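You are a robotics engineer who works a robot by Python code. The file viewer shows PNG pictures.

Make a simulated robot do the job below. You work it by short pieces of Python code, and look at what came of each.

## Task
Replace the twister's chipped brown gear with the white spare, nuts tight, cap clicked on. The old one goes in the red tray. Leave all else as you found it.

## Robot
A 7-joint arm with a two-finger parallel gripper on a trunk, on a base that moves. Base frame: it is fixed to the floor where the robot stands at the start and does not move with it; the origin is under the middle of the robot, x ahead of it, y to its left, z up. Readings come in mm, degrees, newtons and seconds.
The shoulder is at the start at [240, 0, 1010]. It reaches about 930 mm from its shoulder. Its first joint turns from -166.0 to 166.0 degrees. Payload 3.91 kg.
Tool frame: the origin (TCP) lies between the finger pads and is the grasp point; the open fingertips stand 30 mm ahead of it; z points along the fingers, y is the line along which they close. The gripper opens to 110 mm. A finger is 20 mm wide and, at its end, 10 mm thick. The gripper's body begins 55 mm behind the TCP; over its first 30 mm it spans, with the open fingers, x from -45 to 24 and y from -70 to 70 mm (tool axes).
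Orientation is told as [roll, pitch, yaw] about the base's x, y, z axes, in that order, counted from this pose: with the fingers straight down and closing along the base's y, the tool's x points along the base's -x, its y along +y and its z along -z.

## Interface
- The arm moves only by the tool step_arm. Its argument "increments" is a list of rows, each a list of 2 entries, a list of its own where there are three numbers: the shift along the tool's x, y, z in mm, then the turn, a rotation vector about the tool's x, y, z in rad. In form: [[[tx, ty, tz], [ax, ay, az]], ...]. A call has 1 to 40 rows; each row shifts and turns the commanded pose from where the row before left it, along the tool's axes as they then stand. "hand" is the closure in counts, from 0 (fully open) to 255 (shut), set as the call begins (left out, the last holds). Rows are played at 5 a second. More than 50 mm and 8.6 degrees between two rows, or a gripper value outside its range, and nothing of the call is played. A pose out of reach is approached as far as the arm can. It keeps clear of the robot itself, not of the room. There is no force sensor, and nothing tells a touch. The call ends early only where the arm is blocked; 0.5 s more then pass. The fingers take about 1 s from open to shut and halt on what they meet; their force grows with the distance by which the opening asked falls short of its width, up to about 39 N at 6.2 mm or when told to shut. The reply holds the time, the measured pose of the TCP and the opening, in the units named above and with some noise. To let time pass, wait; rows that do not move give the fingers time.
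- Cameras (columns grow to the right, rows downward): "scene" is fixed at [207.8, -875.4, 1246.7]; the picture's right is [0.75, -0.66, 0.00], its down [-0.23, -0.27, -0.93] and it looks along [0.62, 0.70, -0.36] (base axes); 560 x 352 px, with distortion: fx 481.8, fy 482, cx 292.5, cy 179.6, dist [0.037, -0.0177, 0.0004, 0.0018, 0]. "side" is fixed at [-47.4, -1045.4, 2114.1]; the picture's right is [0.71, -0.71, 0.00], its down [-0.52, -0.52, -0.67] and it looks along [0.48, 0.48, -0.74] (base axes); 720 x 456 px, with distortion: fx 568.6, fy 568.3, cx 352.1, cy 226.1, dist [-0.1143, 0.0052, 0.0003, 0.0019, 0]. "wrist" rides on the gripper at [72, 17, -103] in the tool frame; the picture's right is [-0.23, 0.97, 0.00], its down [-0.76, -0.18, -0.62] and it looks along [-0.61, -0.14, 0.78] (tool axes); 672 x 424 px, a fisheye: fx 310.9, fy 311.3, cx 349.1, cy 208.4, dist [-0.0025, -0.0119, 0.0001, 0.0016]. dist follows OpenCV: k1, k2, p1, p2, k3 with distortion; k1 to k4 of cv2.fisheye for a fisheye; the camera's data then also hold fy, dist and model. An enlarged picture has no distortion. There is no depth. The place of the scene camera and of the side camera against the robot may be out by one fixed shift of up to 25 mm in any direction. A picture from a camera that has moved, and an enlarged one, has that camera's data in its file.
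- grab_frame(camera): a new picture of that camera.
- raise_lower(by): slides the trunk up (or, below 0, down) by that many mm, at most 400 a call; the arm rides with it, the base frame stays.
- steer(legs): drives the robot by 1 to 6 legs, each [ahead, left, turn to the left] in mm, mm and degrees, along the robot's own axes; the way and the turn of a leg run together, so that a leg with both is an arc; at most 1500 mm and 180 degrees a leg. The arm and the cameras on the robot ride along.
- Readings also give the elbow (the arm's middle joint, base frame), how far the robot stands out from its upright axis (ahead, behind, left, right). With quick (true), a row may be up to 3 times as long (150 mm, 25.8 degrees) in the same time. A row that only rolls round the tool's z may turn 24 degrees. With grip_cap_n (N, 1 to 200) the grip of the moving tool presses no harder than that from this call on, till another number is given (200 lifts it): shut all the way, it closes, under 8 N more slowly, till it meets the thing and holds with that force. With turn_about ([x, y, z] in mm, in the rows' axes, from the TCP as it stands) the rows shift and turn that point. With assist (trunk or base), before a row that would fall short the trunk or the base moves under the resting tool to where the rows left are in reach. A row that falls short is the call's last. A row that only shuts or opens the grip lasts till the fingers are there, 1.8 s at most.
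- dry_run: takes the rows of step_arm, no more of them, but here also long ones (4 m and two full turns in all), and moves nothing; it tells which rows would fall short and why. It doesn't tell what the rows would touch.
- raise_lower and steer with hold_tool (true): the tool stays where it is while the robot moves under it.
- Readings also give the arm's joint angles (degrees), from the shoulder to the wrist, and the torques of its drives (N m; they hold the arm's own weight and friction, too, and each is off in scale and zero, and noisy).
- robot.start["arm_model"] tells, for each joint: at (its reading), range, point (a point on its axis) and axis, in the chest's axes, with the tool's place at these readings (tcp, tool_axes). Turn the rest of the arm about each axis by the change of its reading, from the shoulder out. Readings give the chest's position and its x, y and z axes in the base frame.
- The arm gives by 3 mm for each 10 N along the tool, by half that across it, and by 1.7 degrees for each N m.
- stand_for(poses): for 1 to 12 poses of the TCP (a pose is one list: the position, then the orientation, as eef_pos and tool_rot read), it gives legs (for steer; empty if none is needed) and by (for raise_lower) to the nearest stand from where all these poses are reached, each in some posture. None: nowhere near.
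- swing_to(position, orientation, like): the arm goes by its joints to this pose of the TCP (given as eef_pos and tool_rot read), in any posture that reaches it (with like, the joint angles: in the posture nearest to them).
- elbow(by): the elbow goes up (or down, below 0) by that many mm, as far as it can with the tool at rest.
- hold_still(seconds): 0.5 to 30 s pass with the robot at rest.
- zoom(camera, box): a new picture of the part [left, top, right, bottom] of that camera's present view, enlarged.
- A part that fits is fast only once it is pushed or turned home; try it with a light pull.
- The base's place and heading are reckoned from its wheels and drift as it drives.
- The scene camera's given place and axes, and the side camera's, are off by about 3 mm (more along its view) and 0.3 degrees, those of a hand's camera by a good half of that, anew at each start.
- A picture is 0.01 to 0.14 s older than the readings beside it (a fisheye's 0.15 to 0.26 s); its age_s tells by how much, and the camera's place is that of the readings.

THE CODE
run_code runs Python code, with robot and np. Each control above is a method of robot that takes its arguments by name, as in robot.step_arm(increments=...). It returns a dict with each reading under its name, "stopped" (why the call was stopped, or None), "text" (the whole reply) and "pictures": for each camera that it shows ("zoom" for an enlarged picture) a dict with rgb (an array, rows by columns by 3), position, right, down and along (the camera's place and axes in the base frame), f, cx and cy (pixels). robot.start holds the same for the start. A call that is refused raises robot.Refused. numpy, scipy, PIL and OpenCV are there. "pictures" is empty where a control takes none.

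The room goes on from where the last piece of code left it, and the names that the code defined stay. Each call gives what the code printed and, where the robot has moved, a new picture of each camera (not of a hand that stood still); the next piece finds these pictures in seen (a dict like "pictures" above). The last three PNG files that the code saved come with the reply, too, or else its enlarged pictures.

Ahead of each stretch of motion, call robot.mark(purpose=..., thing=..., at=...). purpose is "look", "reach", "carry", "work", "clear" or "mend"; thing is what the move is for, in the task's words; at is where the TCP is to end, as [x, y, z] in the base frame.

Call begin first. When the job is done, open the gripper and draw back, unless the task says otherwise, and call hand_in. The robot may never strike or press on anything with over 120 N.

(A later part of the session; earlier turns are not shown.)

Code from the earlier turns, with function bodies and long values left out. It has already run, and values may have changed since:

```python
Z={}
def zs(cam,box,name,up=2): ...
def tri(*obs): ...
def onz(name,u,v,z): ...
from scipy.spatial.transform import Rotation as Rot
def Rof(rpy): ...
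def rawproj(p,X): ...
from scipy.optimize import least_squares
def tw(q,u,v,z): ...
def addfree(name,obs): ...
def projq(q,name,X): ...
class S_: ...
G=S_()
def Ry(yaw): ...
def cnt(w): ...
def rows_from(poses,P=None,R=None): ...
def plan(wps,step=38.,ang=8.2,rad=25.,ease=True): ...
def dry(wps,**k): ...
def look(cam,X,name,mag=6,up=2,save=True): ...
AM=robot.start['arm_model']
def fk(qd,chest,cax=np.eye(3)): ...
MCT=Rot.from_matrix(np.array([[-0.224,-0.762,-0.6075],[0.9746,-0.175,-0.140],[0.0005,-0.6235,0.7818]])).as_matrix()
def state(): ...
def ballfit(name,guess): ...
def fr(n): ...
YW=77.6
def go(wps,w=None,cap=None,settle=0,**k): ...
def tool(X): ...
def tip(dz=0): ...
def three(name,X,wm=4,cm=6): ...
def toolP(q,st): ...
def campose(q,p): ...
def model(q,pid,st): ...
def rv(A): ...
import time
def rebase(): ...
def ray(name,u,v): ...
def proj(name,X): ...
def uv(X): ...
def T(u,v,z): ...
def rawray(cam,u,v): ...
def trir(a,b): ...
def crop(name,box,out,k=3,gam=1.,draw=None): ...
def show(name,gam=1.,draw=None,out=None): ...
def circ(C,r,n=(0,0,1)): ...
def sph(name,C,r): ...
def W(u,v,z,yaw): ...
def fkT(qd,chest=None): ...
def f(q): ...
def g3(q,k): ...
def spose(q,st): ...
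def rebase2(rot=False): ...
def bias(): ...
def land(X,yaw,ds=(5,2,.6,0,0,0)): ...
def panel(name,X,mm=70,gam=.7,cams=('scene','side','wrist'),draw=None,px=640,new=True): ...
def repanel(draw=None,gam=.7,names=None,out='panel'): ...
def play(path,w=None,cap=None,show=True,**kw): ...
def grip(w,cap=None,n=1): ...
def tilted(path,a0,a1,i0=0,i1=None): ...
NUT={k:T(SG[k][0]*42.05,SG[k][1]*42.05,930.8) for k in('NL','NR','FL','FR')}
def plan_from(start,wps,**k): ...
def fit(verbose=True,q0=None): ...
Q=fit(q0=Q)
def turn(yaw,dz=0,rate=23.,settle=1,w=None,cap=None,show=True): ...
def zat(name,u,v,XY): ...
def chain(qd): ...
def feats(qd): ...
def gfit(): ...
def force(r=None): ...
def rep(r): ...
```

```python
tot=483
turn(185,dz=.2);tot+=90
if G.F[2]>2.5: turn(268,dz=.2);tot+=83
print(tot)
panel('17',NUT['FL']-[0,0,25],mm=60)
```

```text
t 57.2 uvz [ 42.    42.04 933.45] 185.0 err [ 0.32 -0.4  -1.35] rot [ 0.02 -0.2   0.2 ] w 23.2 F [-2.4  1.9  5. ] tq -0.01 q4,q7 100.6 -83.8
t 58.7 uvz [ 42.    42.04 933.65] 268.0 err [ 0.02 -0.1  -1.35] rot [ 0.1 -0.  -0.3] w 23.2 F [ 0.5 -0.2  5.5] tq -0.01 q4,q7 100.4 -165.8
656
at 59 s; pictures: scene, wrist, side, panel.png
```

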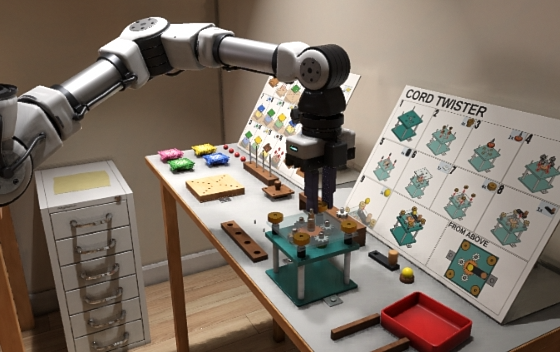

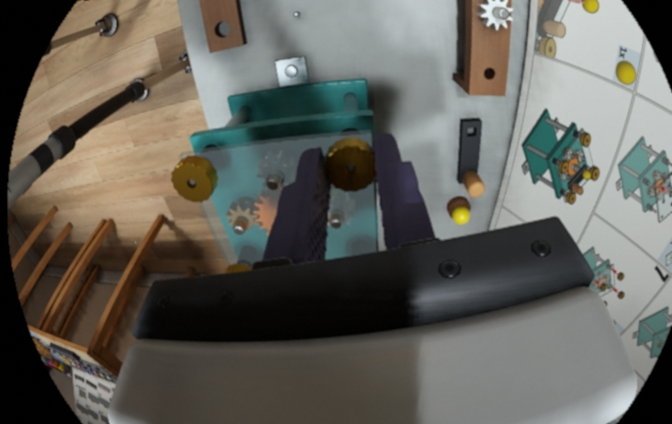

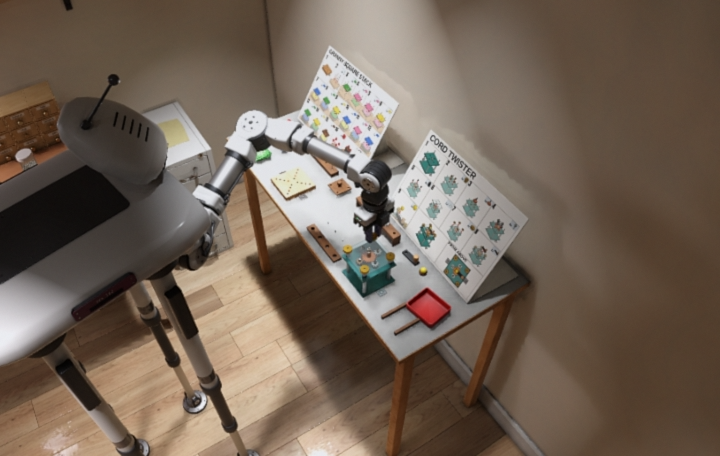

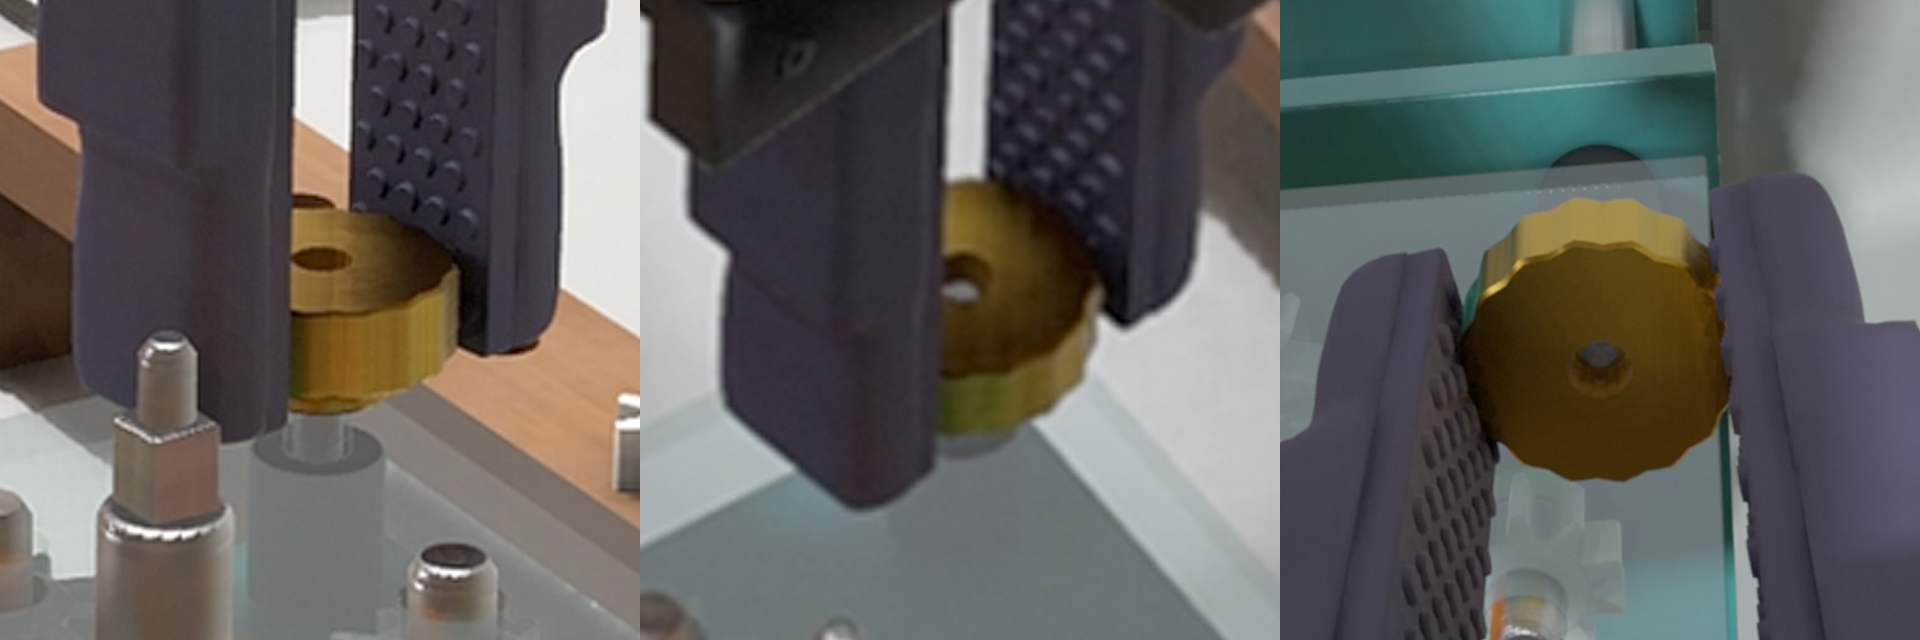

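```python
PIT=.8/360
free=False
for stroke in range(2):
    grip(31)
    turn(-68,dz=930.8+tot*PIT-G.P[2],show=False)
    grip(0)
    for k,y in enumerate((16,100,184,268)):
        d=y-G.yaw;turn(y,dz=d*PIT+(1.3 if k==0 else 0));tot+=d
        if G.F[2]<2: free=True;break
    if free: break
print(tot,free)
panel('18',NUT['FL']-[0,0,25],mm=60)
```

```text
t 59.4 uvz [ 42.    42.04 933.65] 268.0 err [ 0.72 -0.4   0.75] rot [ 0.1 -0.  -0.2] w 31.5 F [-0.1  0.1 -0.1] tq 0.06 q4,q7 100.2 -165.7
t 64.0 uvz [ 42.    42.04 932.26] -68.0 err [ 0.52 -1.4  -0.66] rot [-0.11  0.28 -0.3 ] w 23.5 F [-2.2 -0.4  0.3] tq 0.00 q4,q7 100.3 166.2
t 65.6 uvz [ 42.    42.04 933.74] 16.0 err [ 0.62 -1.2  -1.94] rot [-0.34  0.11  0.2 ] w 23.5 F [-2.5  1.2  4.7] tq 0.03 q4,q7 100.4 83.0
t 67.1 uvz [ 42.    42.04 933.93] 100.0 err [ 0.42 -1.1  -1.93] rot [-0.31  0.05 -0.2 ] w 23.4 F [-0.2  0.6  2.5] tq 0.03 q4,q7 100.6 1.0
t 68.6 uvz [ 42.    42.04 934.12] 184.0 err [-0.18  0.3  -1.92] rot [-0.1  -0.01 -0.3 ] w 23.4 F [ 1.2 -0.6  3. ] tq -0.01 q4,q7 100.4 -83.3
t 70.1 uvz [ 42.    42.04 934.3 ] 268.0 err [-0.08  0.3  -1.9 ] rot [-0.1 -0.1  0.1] w 23.4 F [-2.   1.2  2.4] tq 0.07 q4,q7 100.5 -165.8
t 70.8 uvz [ 42.    42.04 934.3 ] 268.0 err [ 0.02  1.   -1.7 ] rot [-0.1 -0.1  0.1] w 31.6 F [ 0.2  0.  -0.2] tq 0.05 q4,q7 100.6 -165.6
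t 75.4 uvz [ 42.    42.04 933.  ] -68.0 err [-0.28  0.1  -1.3 ] rot [-0.13  0.06 -0.3 ] w 23.7 F [-1.7 -0.3  0.2] tq 0.01 q4,q7 100.5 166.2
t 77.0 uvz [ 42.    42.04 934.49] 16.0 err [-0.68 -0.6  -2.59] rot [-0.22  0.04 -0.1 ] w 23.7 F [-0.3  0.4  2.6] tq 0.00 q4,q7 100.6 83.0
t 78.5 uvz [ 42.    42.04 934.68] 100.0 err [-0.88  0.7  -2.18] rot [-0.28 -0.15  0.1 ] w 23.7 F [-2.1  2.7  3.3] tq 0.03 q4,q7 100.5 0.4
t 80.1 uvz [ 42.    42.04 934.86] 184.0 err [ 0.82 -0.9  -2.36] rot [-0.08 -0.31  0.3 ] w 23.6 F [-3.6  0.7  0.1] tq 0.04 q4,q7 100.5 -83.0
1244.0 True
at 80 s; pictures: scene, wrist, side, panel.png
```

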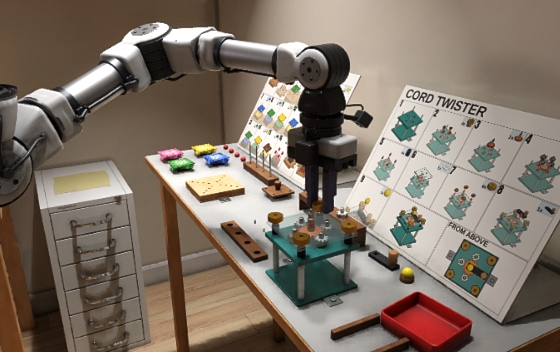

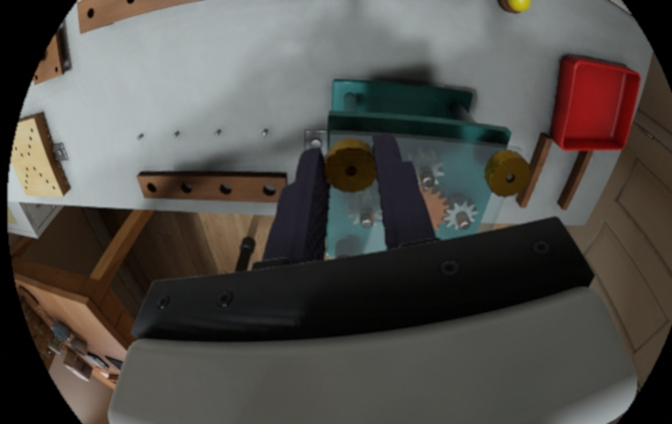

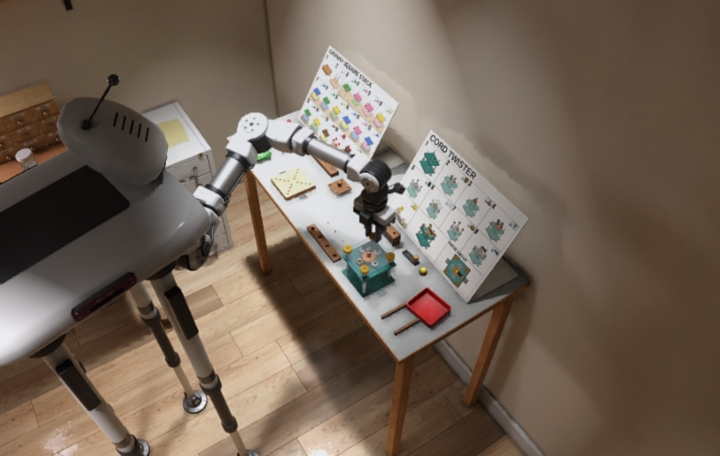

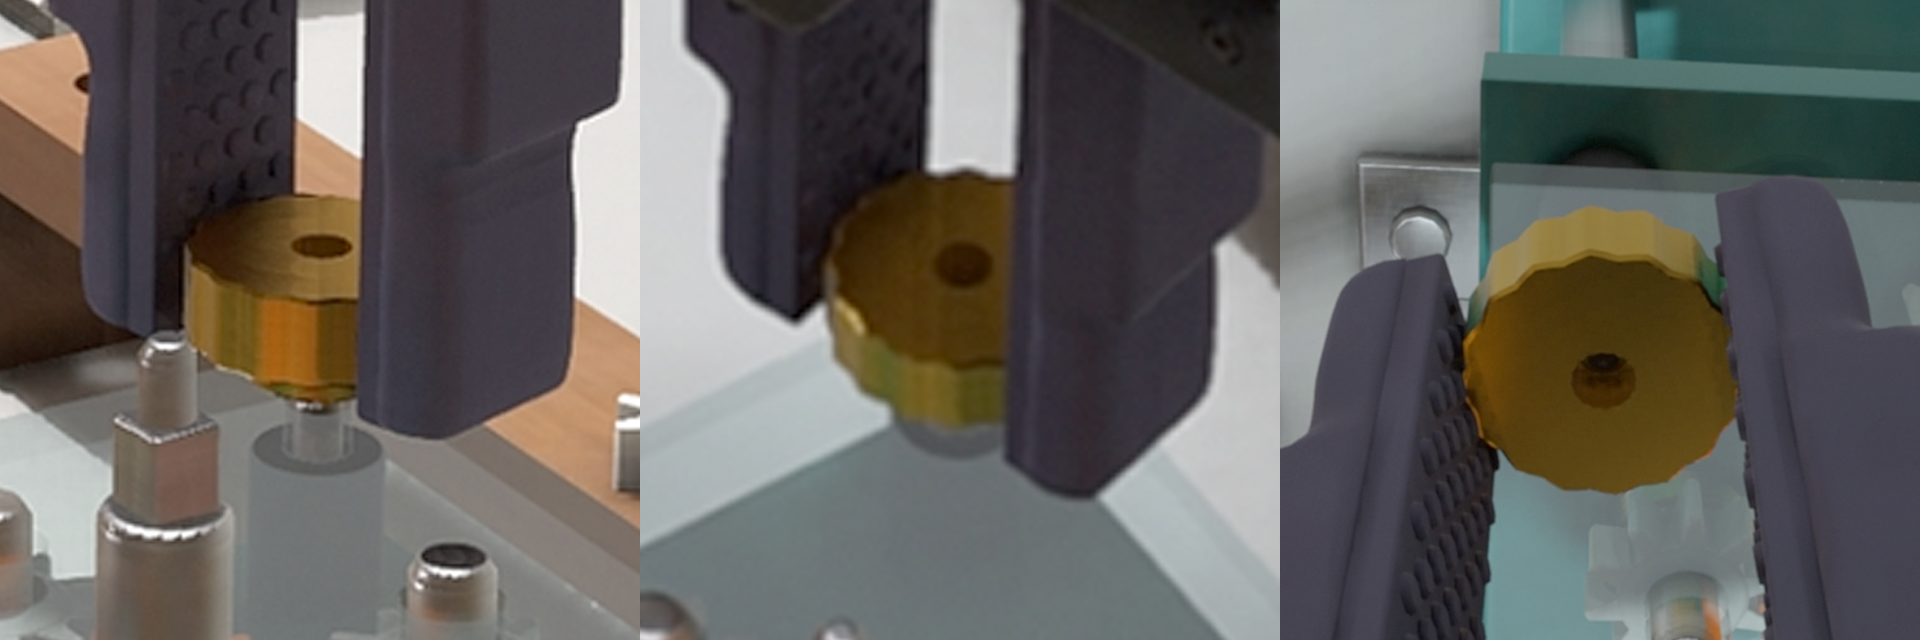

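```python
for P,y,r in G.log[16:]:
    print(r['time_s'],round(P[2],2),round(y),'read',np.array(r['eef_pos'])-bias()-P,'fk',fk(r['joint angles'],r['chest position'],r['chest axes'])-P,r['chest position'],np.round(force(r)[0],1))
def tipobs(obs):
    """hand offset from the commanded pose, from fingertip corners picked in the fixed cameras"""
    def f(x): return np.concatenate([proj(n,model(Q,p,Z[n]['st'])+x)-(u,v) for n,u,v,p in obs])
    o=least_squares(f,np.zeros(3));return o.x,np.round(o.fun,1)
print(tipobs([('c18',155,336,'tip:-1:1'),('c18',358,416,'tip:-1:-1'),('s18',157,325,'tip:-1:1'),('s18',366,461,'tip:-1:-1')]))
print(tipobs([('c14',261,427,'tip:1:1'),('c14',491,371,'tip:1:-1'),('s14',269,466,'tip:1:1'),('s14',494,355,'tip:1:-1')]))
print(zat('c18',322,246,NUT['FL']))
```

```text
40.1 930.8 -62 read [0.12 0.8  0.9 ] fk [-2.04  2.7   0.41] [208.1, -74.6, 1009.7] [-0.   0.1  0.1]
40.9 930.8 -62 read [0.52 1.   0.9 ] fk [-1.37  2.85  0.47] [208.2, -74.6, 1009.7] [-1.2 -0.5  0.2]
41.6 930.8 -59 read [0.52 0.9  0.9 ] fk [-1.56  2.58 -0.27] [208.1, -74.6, 1009.7] [-0.3 -0.3  0.2]
42.3 930.8 -50 read [0.52 0.9  0.9 ] fk [-1.69  2.59  0.01] [207.9, -74.6, 1009.8] [-0. -0. -2.]
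44.3 931.3 78 read [0.62 0.5  0.7 ] fk [-0.43  2.75  0.33] [209.0, -74.5, 1010.8] [-2.9  1.7 -0.1]
47.3 932.9 258 read [ 0.02  0.5  -1.1 ] fk [-1.94  0.81 -0.79] [208.1, -76.2, 1009.6] [ 0.6 -0.2  6.1]
48.8 932.9 258 read [ 0.42 -0.4   0.4 ] fk [-1.85  0.87 -0.36] [207.9, -76.1, 1009.6] [ 0.2 -0.4 -0.7]
52.6 931.55 -68 read [-0.38 -0.4  -0.35] fk [-0.83  1.09 -0.05] [209.2, -75.9, 1013.0] [0.1 0.1 0.2]
53.1 931.55 -68 read [ 0.02 -0.2  -0.45] fk [-0.23  1.24  0.44] [209.3, -75.9, 1013.0] [-1.8 -0.3  0. ]
55.5 933.25 95 read [ 0.12 -0.7  -1.65] fk [-2.49  0.87 -1.97] [207.6, -75.7, 1011.0] [-2.7  1.9  5.4]
57.2 933.45 185 read [ 0.32 -0.4  -1.35] fk [-0.45  0.68 -0.78] [209.2, -76.7, 1013.6] [-2.4  1.9  5. ]
58.7 933.65 268 read [ 0.02 -0.1  -1.35] fk [-1.38  1.15 -0.94] [208.6, -75.9, 1011.9] [ 0.5 -0.2  5.5]
59.4 933.65 268 read [ 0.72 -0.4   0.75] fk [-0.83  1.48  1.15] [208.4, -75.9, 1012.1] [-0.1  0.1 -0.1]
63.2 932.26 -68 read [-0.28 -0.9   0.24] fk [-1.71  1.    1.02] [208.3, -75.8, 1011.6] [ 0.6 -0.6 -1.2]
64.0 932.26 -68 read [ 0.52 -1.4  -0.66] fk [-1.25  1.1   0.81] [208.4, -75.8, 1011.5] [-2.2 -0.4  0.3]
65.6 933.74 16 read [ 0.62 -1.2  -1.94] fk [-1.13  1.24 -0.59] [208.7, -76.0, 1011.4] [-2.5  1.2  4.7]
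67.1 933.93 100 read [ 0.42 -1.1  -1.93] fk [-0.84  3.03 -0.97] [208.9, -74.0, 1013.6] [-0.2  0.6  2.5]
68.6 934.12 184 read [-0.18  0.3  -1.92] fk [-0.23  1.99 -1.76] [209.2, -75.4, 1009.3] [ 1.2 -0.6  3. ]
70.1 934.3 268 read [-0.08  0.3  -1.9 ] fk [-1.67  2.16 -2.6 ] [207.5, -75.4, 1010.4] [-2.   1.2  2.4]
70.8 934.3 268 read [ 0.02  1.   -1.7 ] fk [-2.66  2.6  -1.33] [207.3, -75.2, 1010.5] [ 0.2  0.  -0.2]
74.7 933.0 -68 read [-0.68 -0.1  -1.4 ] fk [-1.41  1.93 -0.31] [208.8, -75.6, 1012.9] [-0.2  0.2  0.6]
75.4 933.0 -68 read [-0.28  0.1  -1.3 ] fk [-0.82  2.08  0.13] [208.9, -75.6, 1012.9] [-1.7 -0.3  0.2]
77.0 934.49 16 read [-0.68 -0.6  -2.59] fk [-1.61  0.88 -1.23] [208.9, -75.7, 1012.8] [-0.3  0.4  2.6]
78.5 934.68 100 read [-0.88  0.7  -2.18] fk [-0.35  0.09 -1.92] [209.4, -76.3, 1010.7] [-2.1  2.7  3.3]
80.1 934.86 184 read [ 0.82 -0.9  -2.36] fk [-0.17  0.84 -1.81] [209.4, -76.2, 1010.6] [-3.6  0.7  0.1]
(array([ 3.52,  2.82, -4.58]), array([ 203.5,   88.5, -202.2,  -70.5,  205.3,  124.4, -213.2, -145.8]))
(array([ 0.97,  0.49, -0.2 ]), array([ 1.4, -0.4,  1.4,  0.2, -0.6,  0.8, -2.3, -0.5]))
(np.float64(913.29), -0.06)
at 80 s; pictures: none, as the robot has not moved
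```

```python
print(tipobs([('c18',155,336,'tip:-1:-1'),('c18',358,416,'tip:-1:1'),('s18',157,325,'tip:-1:-1'),('s18',366,461,'tip:-1:1')]))
print(tipobs([('c17',286,432,'tip:-1:-1'),('c17',486,357,'tip:-1:1'),('s17',295,467,'tip:-1:-1'),('s17',486,329,'tip:-1:1')]))
print(tipobs([('c15',260,419,'tip:-1:-1'),('c15',488,365,'tip:-1:1'),('s15',267,459,'tip:-1:-1'),('s15',490,351,'tip:-1:1')]))
print(G.r['text'])
```

```text
(array([ 1.09,  0.26, -2.05]), array([ 1.1,  0.3,  1.8, -0.5, -2. ,  0.8, -0.9, -0.6]))
(array([ 1.26,  1.34, -2.88]), array([ 2.3, -2.3,  0.2,  2.1, -1.1,  0.4, -1.5, -0.1]))
(array([ 0.91,  0.77, -1.17]), array([-0.1,  0.7,  2. , -0.7, -1.1,  2.2, -0.7, -2.1]))
time_s: 80.1
eef_pos: [738.1, -332.3, 932.5]
tool_rot: [0.1, 0.3, -175.7]
grip_width: 23.6
joint angles: [-21.7, 111.0, 88.5, 100.5, 69.3, 87.5, -83.0]
joint torques: [0.02, 14.8, -8.39, -0.89, -0.69, 0.4, 0.05]
elbow: [636.5, 13.0, 1139.0]
joints allow a turn about the tool's z of: [250.0, -90.0]
trunk travel left (down, up): [-526.0, 156.0]
robot x, y, heading: [71.1, -74.4, -0.1]
stands out: [771.0, 340.0, 340.0, 340.0]
chest position: [209.4, -76.2, 1010.6]
chest axes: [[1.0, -0.001, -0.0003], [0.001, 1.0, 0.0001], [0.0003, -0.0001, 1.0]]
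at 80 s; pictures: none, as the robot has not moved
```

```python
t0=time.time()
turn(268,dz=84*PIT+1.5);tot+=84
print(tot,time.time()-t0)
panel('19',NUT['FL']-[0,0,25],mm=60)
```

```text
t 81.6 uvz [ 42.    42.04 936.55] 268.0 err [ 0.32 -0.4  -3.85] rot [-0.  -0.1 -0.1] w 23.6 F [-1.5 -2.5  5.2] tq -0.02 q4,q7 100.4 -165.8
1328.0 3.8023741245269775
at 82 s; pictures: scene, wrist, side, panel.png
```

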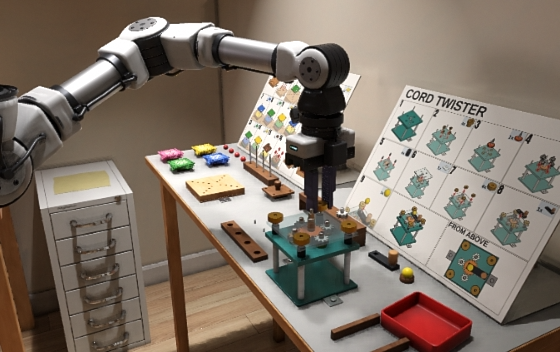

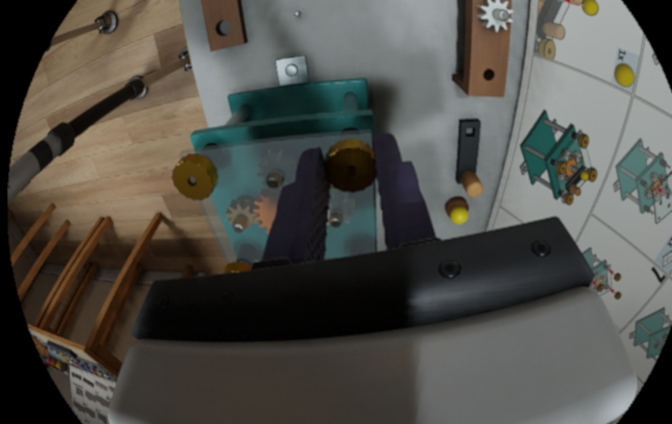

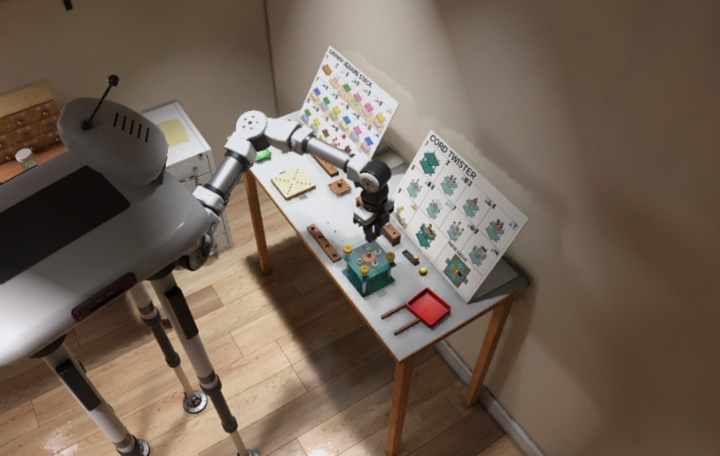

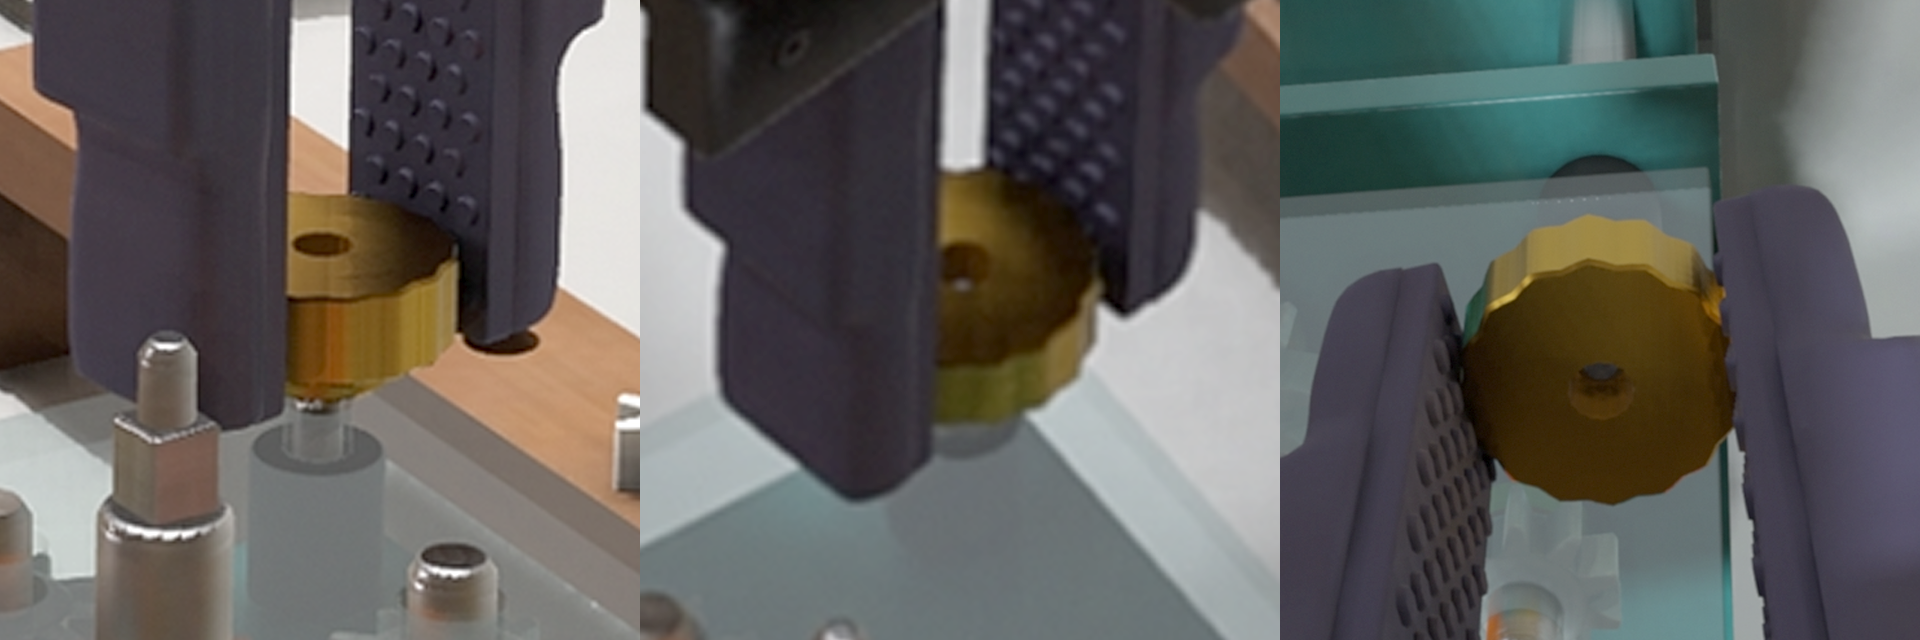

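```python
def meas():
    """hand position from the pose reading and the wrist camera's place (both noisy), less the aim"""
    p=robot.grab_frame(camera='wrist')['pictures']['wrist']
    M=np.array([p['right'],p['down'],p['along']]).T@MCT.T
    a=np.array(G.r['eef_pos'])-bias();b=np.array(p['position'])-M@[72.2,17.1,-102.9]-bias()
    return (a+b)/2-G.P
def anchor(e):
    G.P=G.P+e;G.last=np.r_[G.P,G.last[3:]]
def spin_to(X,yaw,w=None,rate=23.,settle=1,show=False):
    """roll about the tool's axis; any sideways correction goes into the slow first and last rows"""
    d=yaw-G.yaw;L=abs(d)/rate;X=np.array(X,float)
    wts=np.r_[.3,.65,np.ones(max(0,int(np.ceil(L-1.9)))),.65,.3];t=np.cumsum(wts)/wts.sum()
    path=[np.r_[X[:2],G.P[2]+(X[2]-G.P[2])*x,G.yaw+d*x] for x in t];path+=[path[-1]]*settle
    return play(path,w=w,show=show)
def unstroke(k,tot,ya,yb,lead=2.2,parts=1):
    grip(31);e1=meas();anchor(e1*[.4,.4,.7])
    spin_to(NUT[k]+[0,0,tot*PIT],ya);e2=meas();anchor(e2*[.3,.3,.3])
    print('  free errs',e1,e2)
    grip(0)
    for i,y in enumerate(np.linspace(ya,yb,parts+1)[1:]):
        d=y-G.yaw;turn(y,dz=d*PIT+(lead if i==0 else 0));tot+=d
        if G.F[2]<2.2: return tot,True
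    return tot,False
for s in range(3):
    tot,free=unstroke('FL',tot,-68,268,parts=2);print(tot,free,meas())
    if free: break
panel('20',NUT['FL']-[0,0,22],mm=60)
```

```text
t 82.4 uvz [ 42.    42.04 936.55] 268.0 err [-0.18 -0.8  -0.85] rot [-0.  -0.1 -0. ] w 30.7 F [-0.   0.2  0. ] tq 0.07 q4,q7 100.3 -166.1
  free errs [-0.55 -0.42 -1.04] [-0.61 -0.02 -1.17]
t 86.7 uvz [ 41.83  41.99 933.4 ] -68.0 err [-0.79 -0.59 -0.7 ] rot [ 0.15  0.17 -0.1 ] w 23.7 F [-0.  -0.1 -0. ] tq 0.05 q4,q7 100.2 166.0
t 89.2 uvz [ 41.83  41.99 935.97] 100.0 err [-0.49  1.01 -0.27] rot [-0.03  0.2  -0.  ] w 23.7 F [0.2 0.3 0. ] tq 0.04 q4,q7 100.2 1.1
1496.0 True [ 0.38  0.13 -1.  ]
at 89 s; pictures: scene, wrist, side, panel.png
```

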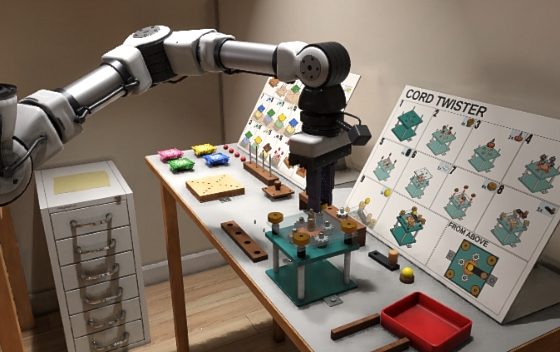

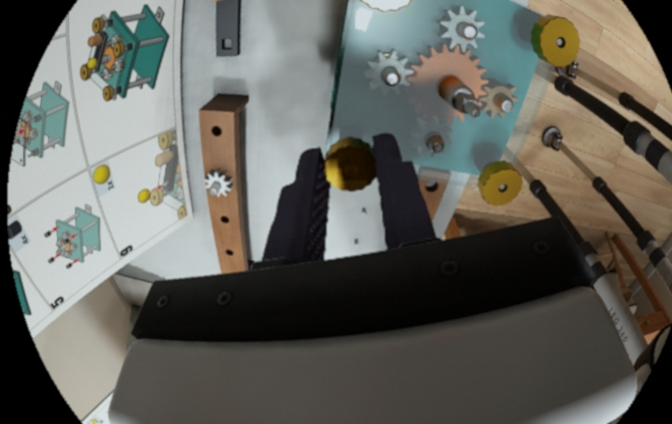

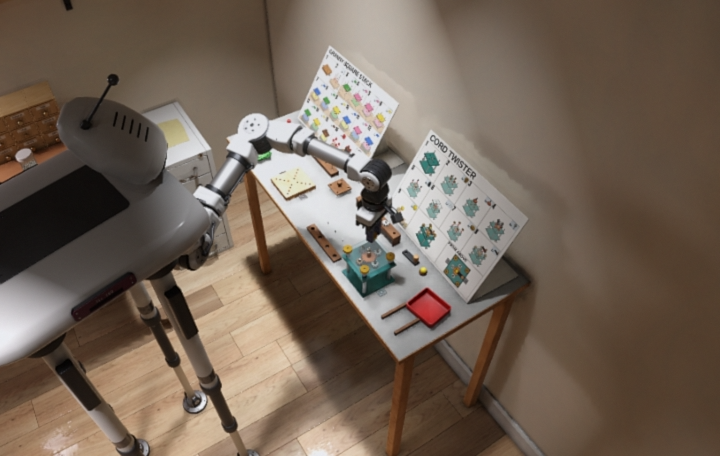

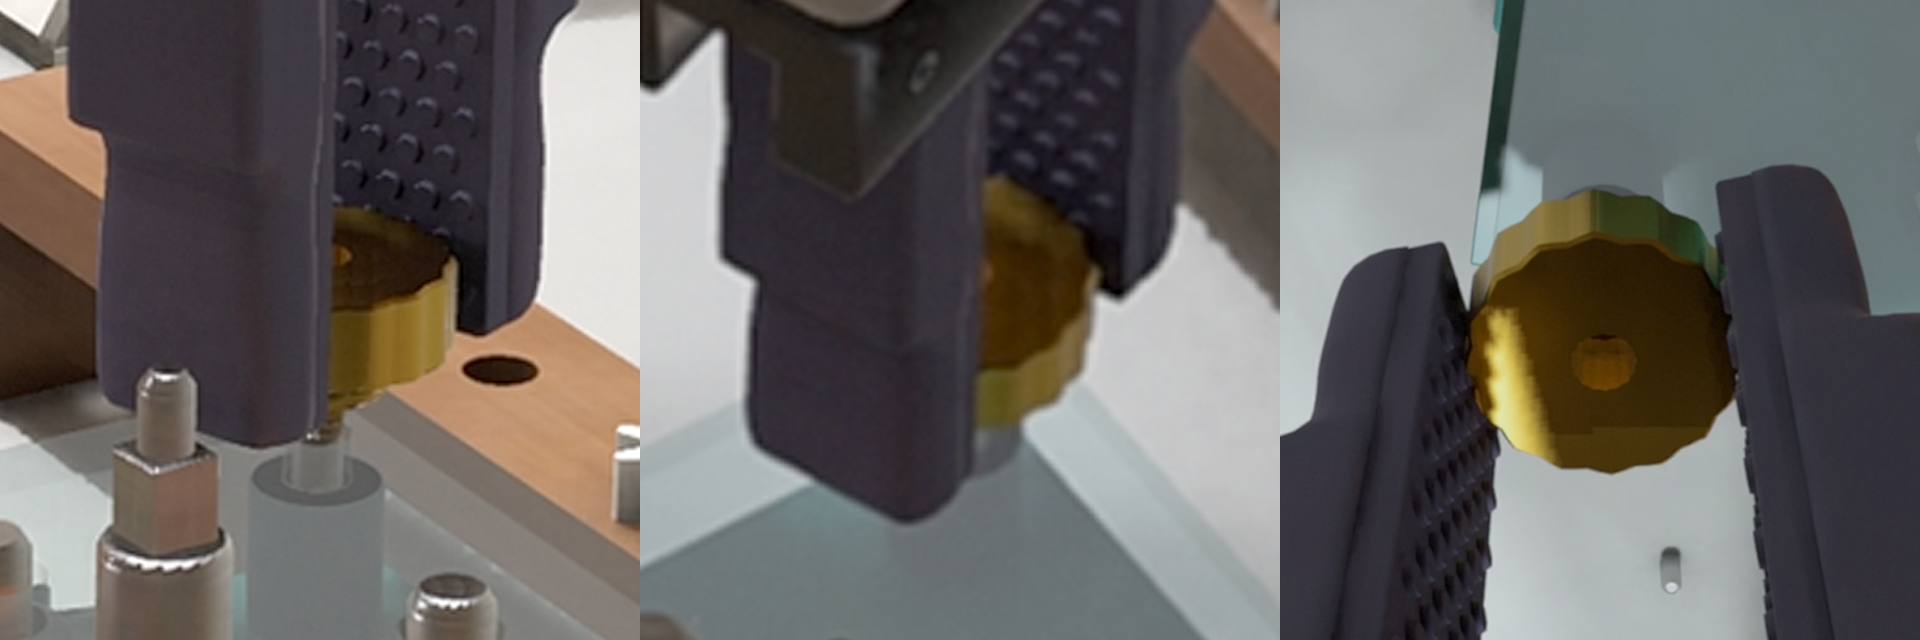

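```python
print(zat('c20',340,256,NUT['FL']))
anchor(np.array([0,0,-.6]))
SPOT={'FL':(62,234),'NL':(62,201),'FR':(62,168),'NR':(62,135)}
NP={}
def park(k,zc=968.):
    u,v=SPOT[k];X=T(u,v,832.6);robot.mark(purpose='carry',thing='nut',at=list(X))
    y0=G.yaw;P=G.P.copy()
    path=[np.r_[P+[0,0,d],y0] for d in (2,6,12)]
    path+=plan_from(path[-1],[(P[0],P[1],zc,y0),W(u,v,zc-15,YW),W(u,v,842,YW)],rad=30)[:-1]+land(X,YW,(4.5,1.6,.4,0,0))
    play(path);NP[k]=G.P.copy()
park('FL',955)
panel('21',G.P-[0,0,25],mm=60)
```

```text
(np.float64(915.31), -1.76)
t 92.9 uvz [ 62.  234.  832.6] 77.6 err [0.28 1.04 0.8 ] rot [0.04 0.2  0.2 ] w 23.7 F [ 0.4 -0.  -0.5] tq -0.02 q4,q7 104.4 42.0
at 93 s; pictures: scene, wrist, side, panel.png
```

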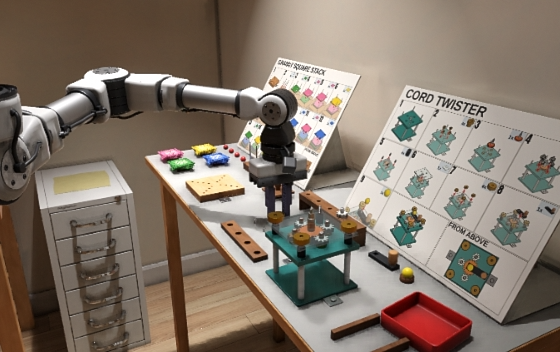

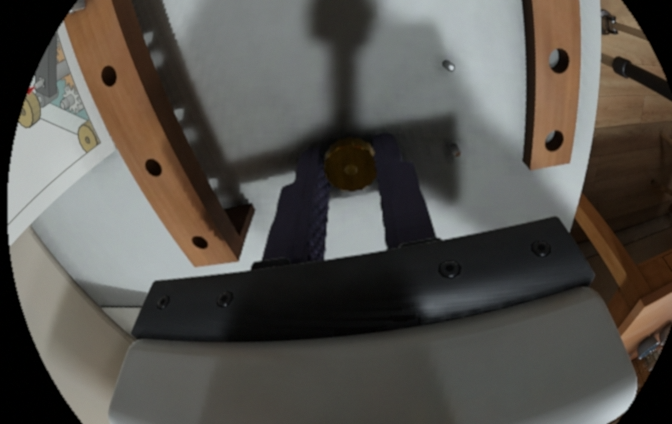

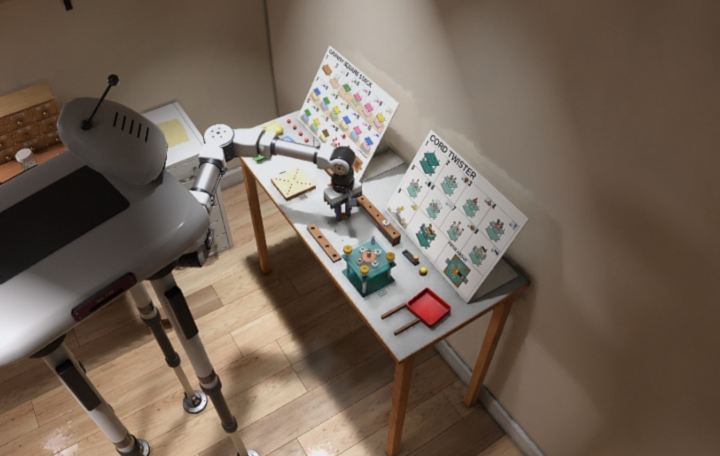

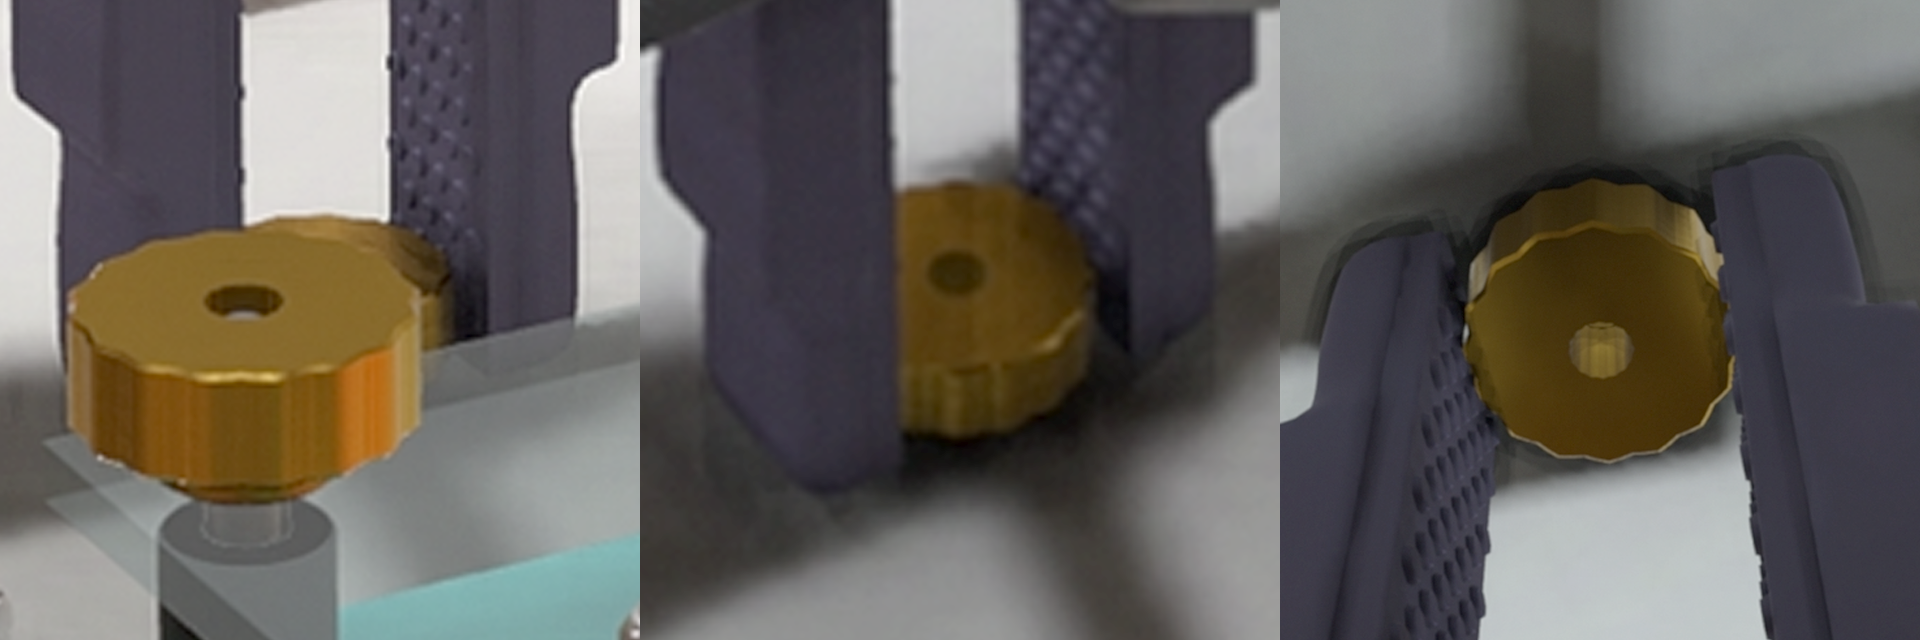

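```python
X,e=tri(('s21',317,273),('w21',322,350));print(uv(X),e,tool(X),zat('s21',317,273,G.P),meas())
def setdown(maxn=3,thr=-1.3,st=.8):
    for i in range(maxn):
        if G.F[2]<thr: break
        play([np.r_[G.P-[0,0,st],G.last[3:]]]*2)
setdown(2)
NP['FL']=G.P.copy()
def to_nut(k,yaw,zc=966):
    robot.mark(purpose='clear',thing='nut',at=list(G.P+[0,0,100]))
    grip(34)
    robot.mark(purpose='reach',thing='nut',at=list(NUT[k]))
    P=G.P;X=NUT[k]
    path=plan([(P[0],P[1],900,G.yaw),(P[0],P[1],zc,G.yaw+.15*(yaw-G.yaw)),(X[0],X[1],zc,yaw+.1*(G.yaw-yaw)),(X[0],X[1],X[2]+6,yaw)],rad=24)[:-1]+land(X,yaw,(2.5,.6,0,0,0))
    play(path)
to_nut('NL',-10)
print(meas(),[l for l in G.r['text'].split('\n') if 'allow' in l])
panel('22',G.P-[0,0,25],mm=60)
```

```text
[ 61.49 233.14 814.89] [0.2, 0.2] [ 0.63  0.41 17.72] (np.float64(814.0), 0.15) [ 0.71  0.81 -0.03]
t 93.4 uvz [ 62.  234.  831.8] 77.6 err [0.18 1.04 1.6 ] rot [0.02 0.1  0.2 ] w 23.7 F [-0.3  0.1  0.5] tq 0.02 q4,q7 104.5 42.0
t 93.9 uvz [ 62. 234. 831.] 77.6 err [0.18 1.04 2.4 ] rot [0.02 0.1  0.2 ] w 23.7 F [-0.3  0.1 -1.8] tq 0.01 q4,q7 104.5 42.0
t 94.7 uvz [ 62. 234. 831.] 77.6 err [-0.12  0.64 -0.2 ] rot [0.02 0.1  0.2 ] w 33.7 F [-0.1  0.1  0.7] tq 0.02 q4,q7 104.5 42.0
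t 98.8 uvz [-42.1   41.97 930.8 ] -10.0 err [-0.33  0.16  0.8 ] rot [-0.1   0.02  0.  ] w 33.7 F [0.1 0.2 1. ] tq 0.00 q4,q7 116.6 96.6
[-0.17  0.67  0.86] ["joints allow a turn about the tool's z of: [70.0, -270.0]"]
at 99 s; pictures: scene, wrist, side, panel.png
```

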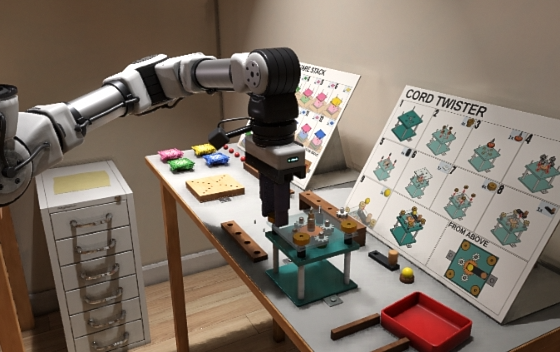

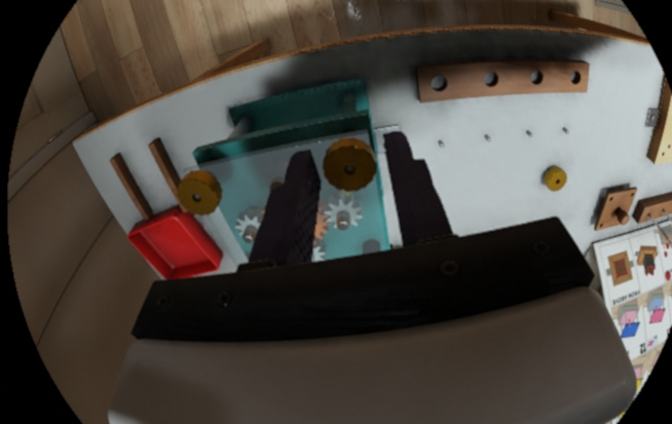

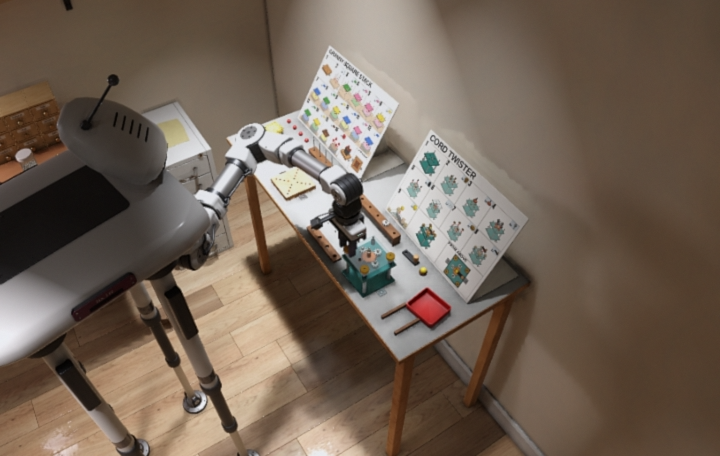

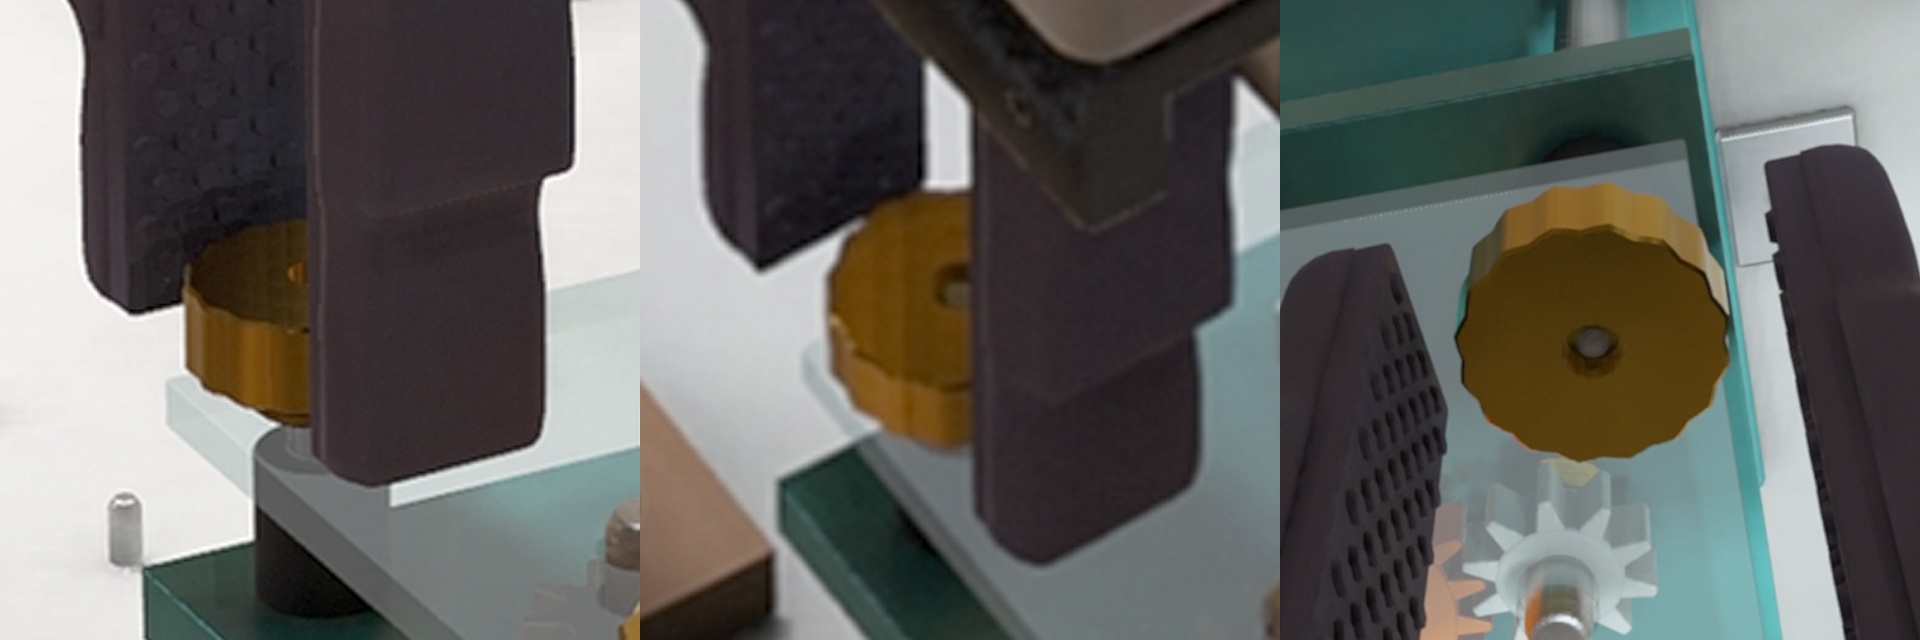

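```python
def locate(obs,pri_e=None,sig=1.):
    """hand offset from the aim, from picks: ('cam',u,v,'tip:..') in fixed cameras or ('w..',u,v,point) in the wrist camera"""
    pri_e=meas() if pri_e is None else pri_e
    def f(x):
        o=[]
        for n,u,v,p in obs:
            X=model(Q,p,Z[n]['st']) if isinstance(p,str) else np.array(p)
            if Z[n]['cam']=='wrist': o+=list((proj(n,X-x)-(u,v))/(1.5*sig))
            else: o+=list((proj(n,X+x)-(u,v))/(2.5*sig*(2 if Z[n]['cam']=='side' else 1)))
        return np.r_[o,(x-pri_e)/.7]
    o=least_squares(f,np.zeros(3));print('hand offset',o.x,'res',np.round(o.fun,1));return o.x
e=locate([('c22',131,316,'tip:1:1'),('c22',312,455,'tip:1:-1'),('s22',121,273,'tip:1:1'),('s22',335,512,'tip:1:-1'),('w22',311,350,'nut:NL'),('w22',413,56,'plt:NL')])
```

```text
hand offset [-0.48  1.07  0.54] res [-0.9 -0.4  0.3  0.5 -0.8  0.3 -0.5  0.4  0.8  0.4 -0.8 -1.4 -0.4  0.6
 -0.5]
at 99 s; pictures: none, as the robot has not moved
```

```python
def unscrew(k,e,ya,yb,need=1440,parts=(0,45,100,200)):
    robot.mark(purpose='work',thing='nut',at=list(NUT[k]+[0,0,5]))
    anchor(e)
    play([np.r_[NUT[k],G.yaw]]*2,w=0,cap=200,show=False);grip(0)
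    tot=0
    while True:
        room=yb-G.yaw
        if tot+room<need+parts[0]:
            turn(yb,dz=room*PIT);tot+=room
        else:
            lead=2.4;y0=G.yaw;t0=tot
            for p in parts:
                y=min(yb,y0+need+p-t0);d=y-G.yaw
                if d<3: break
                turn(y,dz=d*PIT+lead);lead=0;tot+=d;print('   total',tot)
                if G.F[2]<2.2: return tot,True
            return tot,False
        play([G.last],w=31,show=False);e1=meas();anchor(e1*[.15,.15,.5])
        spin_to(NUT[k]+[0,0,tot*PIT],ya,settle=0);print('  free errs',e1,meas())
        grip(0)
print(unscrew('NL',e,-78,253,need=1400,parts=(0,45,100,170)))
panel('23',NUT['NL']-[0,0,22],mm=60)
```

```text
t 100.0 uvz [-42.1   41.97 930.8 ] -10.0 err [ 0.87  0.56 -0.6 ] rot [0. 0. 0.] w 23.5 F [-0.3 -2.   0.8] tq 0.02 q4,q7 116.5 96.5
t 103.2 uvz [-42.1   41.97 931.38] 253.0 err [ 0.97  1.46 -0.48] rot [-0.1   0.03  0.2 ] w 23.5 F [-1.2 -3.2  0.3] tq -0.04 q4,q7 116.5 -163.0
  free errs [ 0.69 -1.   -1.44] [ 0.4  -0.49 -0.88]
t 108.6 uvz [-42.1   41.97 931.38] -78.0 err [ 0.87 -1.34 -0.78] rot [-0.12  0.08 -0.2 ] w 23.6 F [0.9 0.2 0.3] tq 0.00 q4,q7 116.3 164.2
t 112.4 uvz [-42.1   41.97 932.12] 253.0 err [ 0.37 -0.34  0.58] rot [-0.26  0.18 -0.  ] w 23.7 F [-0.7 -0.4 -0.1] tq 0.02 q4,q7 116.5 -163.0
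  free errs [ 0.36  0.01 -0.63] [ 1.63  0.01 -1.84]
t 117.7 uvz [-42.1   41.97 932.12] -78.0 err [ 0.77 -0.14 -2.02] rot [ 0.06  0.22 -0.2 ] w 23.9 F [0.  0.4 0.4] tq 0.05 q4,q7 116.5 164.2
t 121.5 uvz [-42.1   41.97 932.86] 253.0 err [ 0.67 -1.24 -0.96] rot [ 0.1  -0.03  0.  ] w 23.9 F [-0.5 -0.1 -3.1] tq 0.07 q4,q7 116.5 -162.0
  free errs [ 0.97 -0.13 -3.05] [0.45 0.12 0.4 ]
t 126.8 uvz [-42.1   41.97 932.86] -78.0 err [-0.13  0.06  0.44] rot [-0.04  0.2  -0.3 ] w 23.8 F [0.3 0.  0.2] tq -0.01 q4,q7 116.2 163.9
t 130.6 uvz [-42.1   41.97 933.59] 253.0 err [ 0.77 -0.14  0.61] rot [-0.22 -0.04  0.1 ] w 23.8 F [-0.7 -0.6 -2.6] tq 0.00 q4,q7 116.3 -162.8
  free errs [ 0.06  0.07 -1.98] [0.17 0.35 0.94]
t 136.0 uvz [-42.1   41.97 933.59] -78.0 err [ 0.47 -0.14  0.21] rot [ 0.06  0.22 -0.2 ] w 23.8 F [-0.6  0.1  0.5] tq 0.01 q4,q7 116.1 164.4
t 138.2 uvz [-42.1   41.97 936.31] 66.0 err [ 0.87 -0.54 -2.01] rot [ 0.01 -0.22  0.1 ] w 23.8 F [-2.3 -2.8  5.7] tq 0.00 q4,q7 116.5 22.7
   total 1400.0
t 139.4 uvz [-42.1   41.97 936.41] 111.0 err [ 0.77 -0.74 -1.91] rot [ 0.24  0.2  -0.1 ] w 23.8 F [ 1.5 -3.1  5.7] tq -0.04 q4,q7 116.3 -21.1
   total 1445.0
t 140.9 uvz [-42.1   41.97 936.53] 166.0 err [ 0.97 -0.34 -0.33] rot [-0.05  0.22  0.2 ] w 23.8 F [ 0.3 -0.2 -0.4] tq 0.04 q4,q7 116.0 -75.9
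   total 1500.0
(1500.0, True)
at 141 s; pictures: scene, wrist, side, panel.png
```

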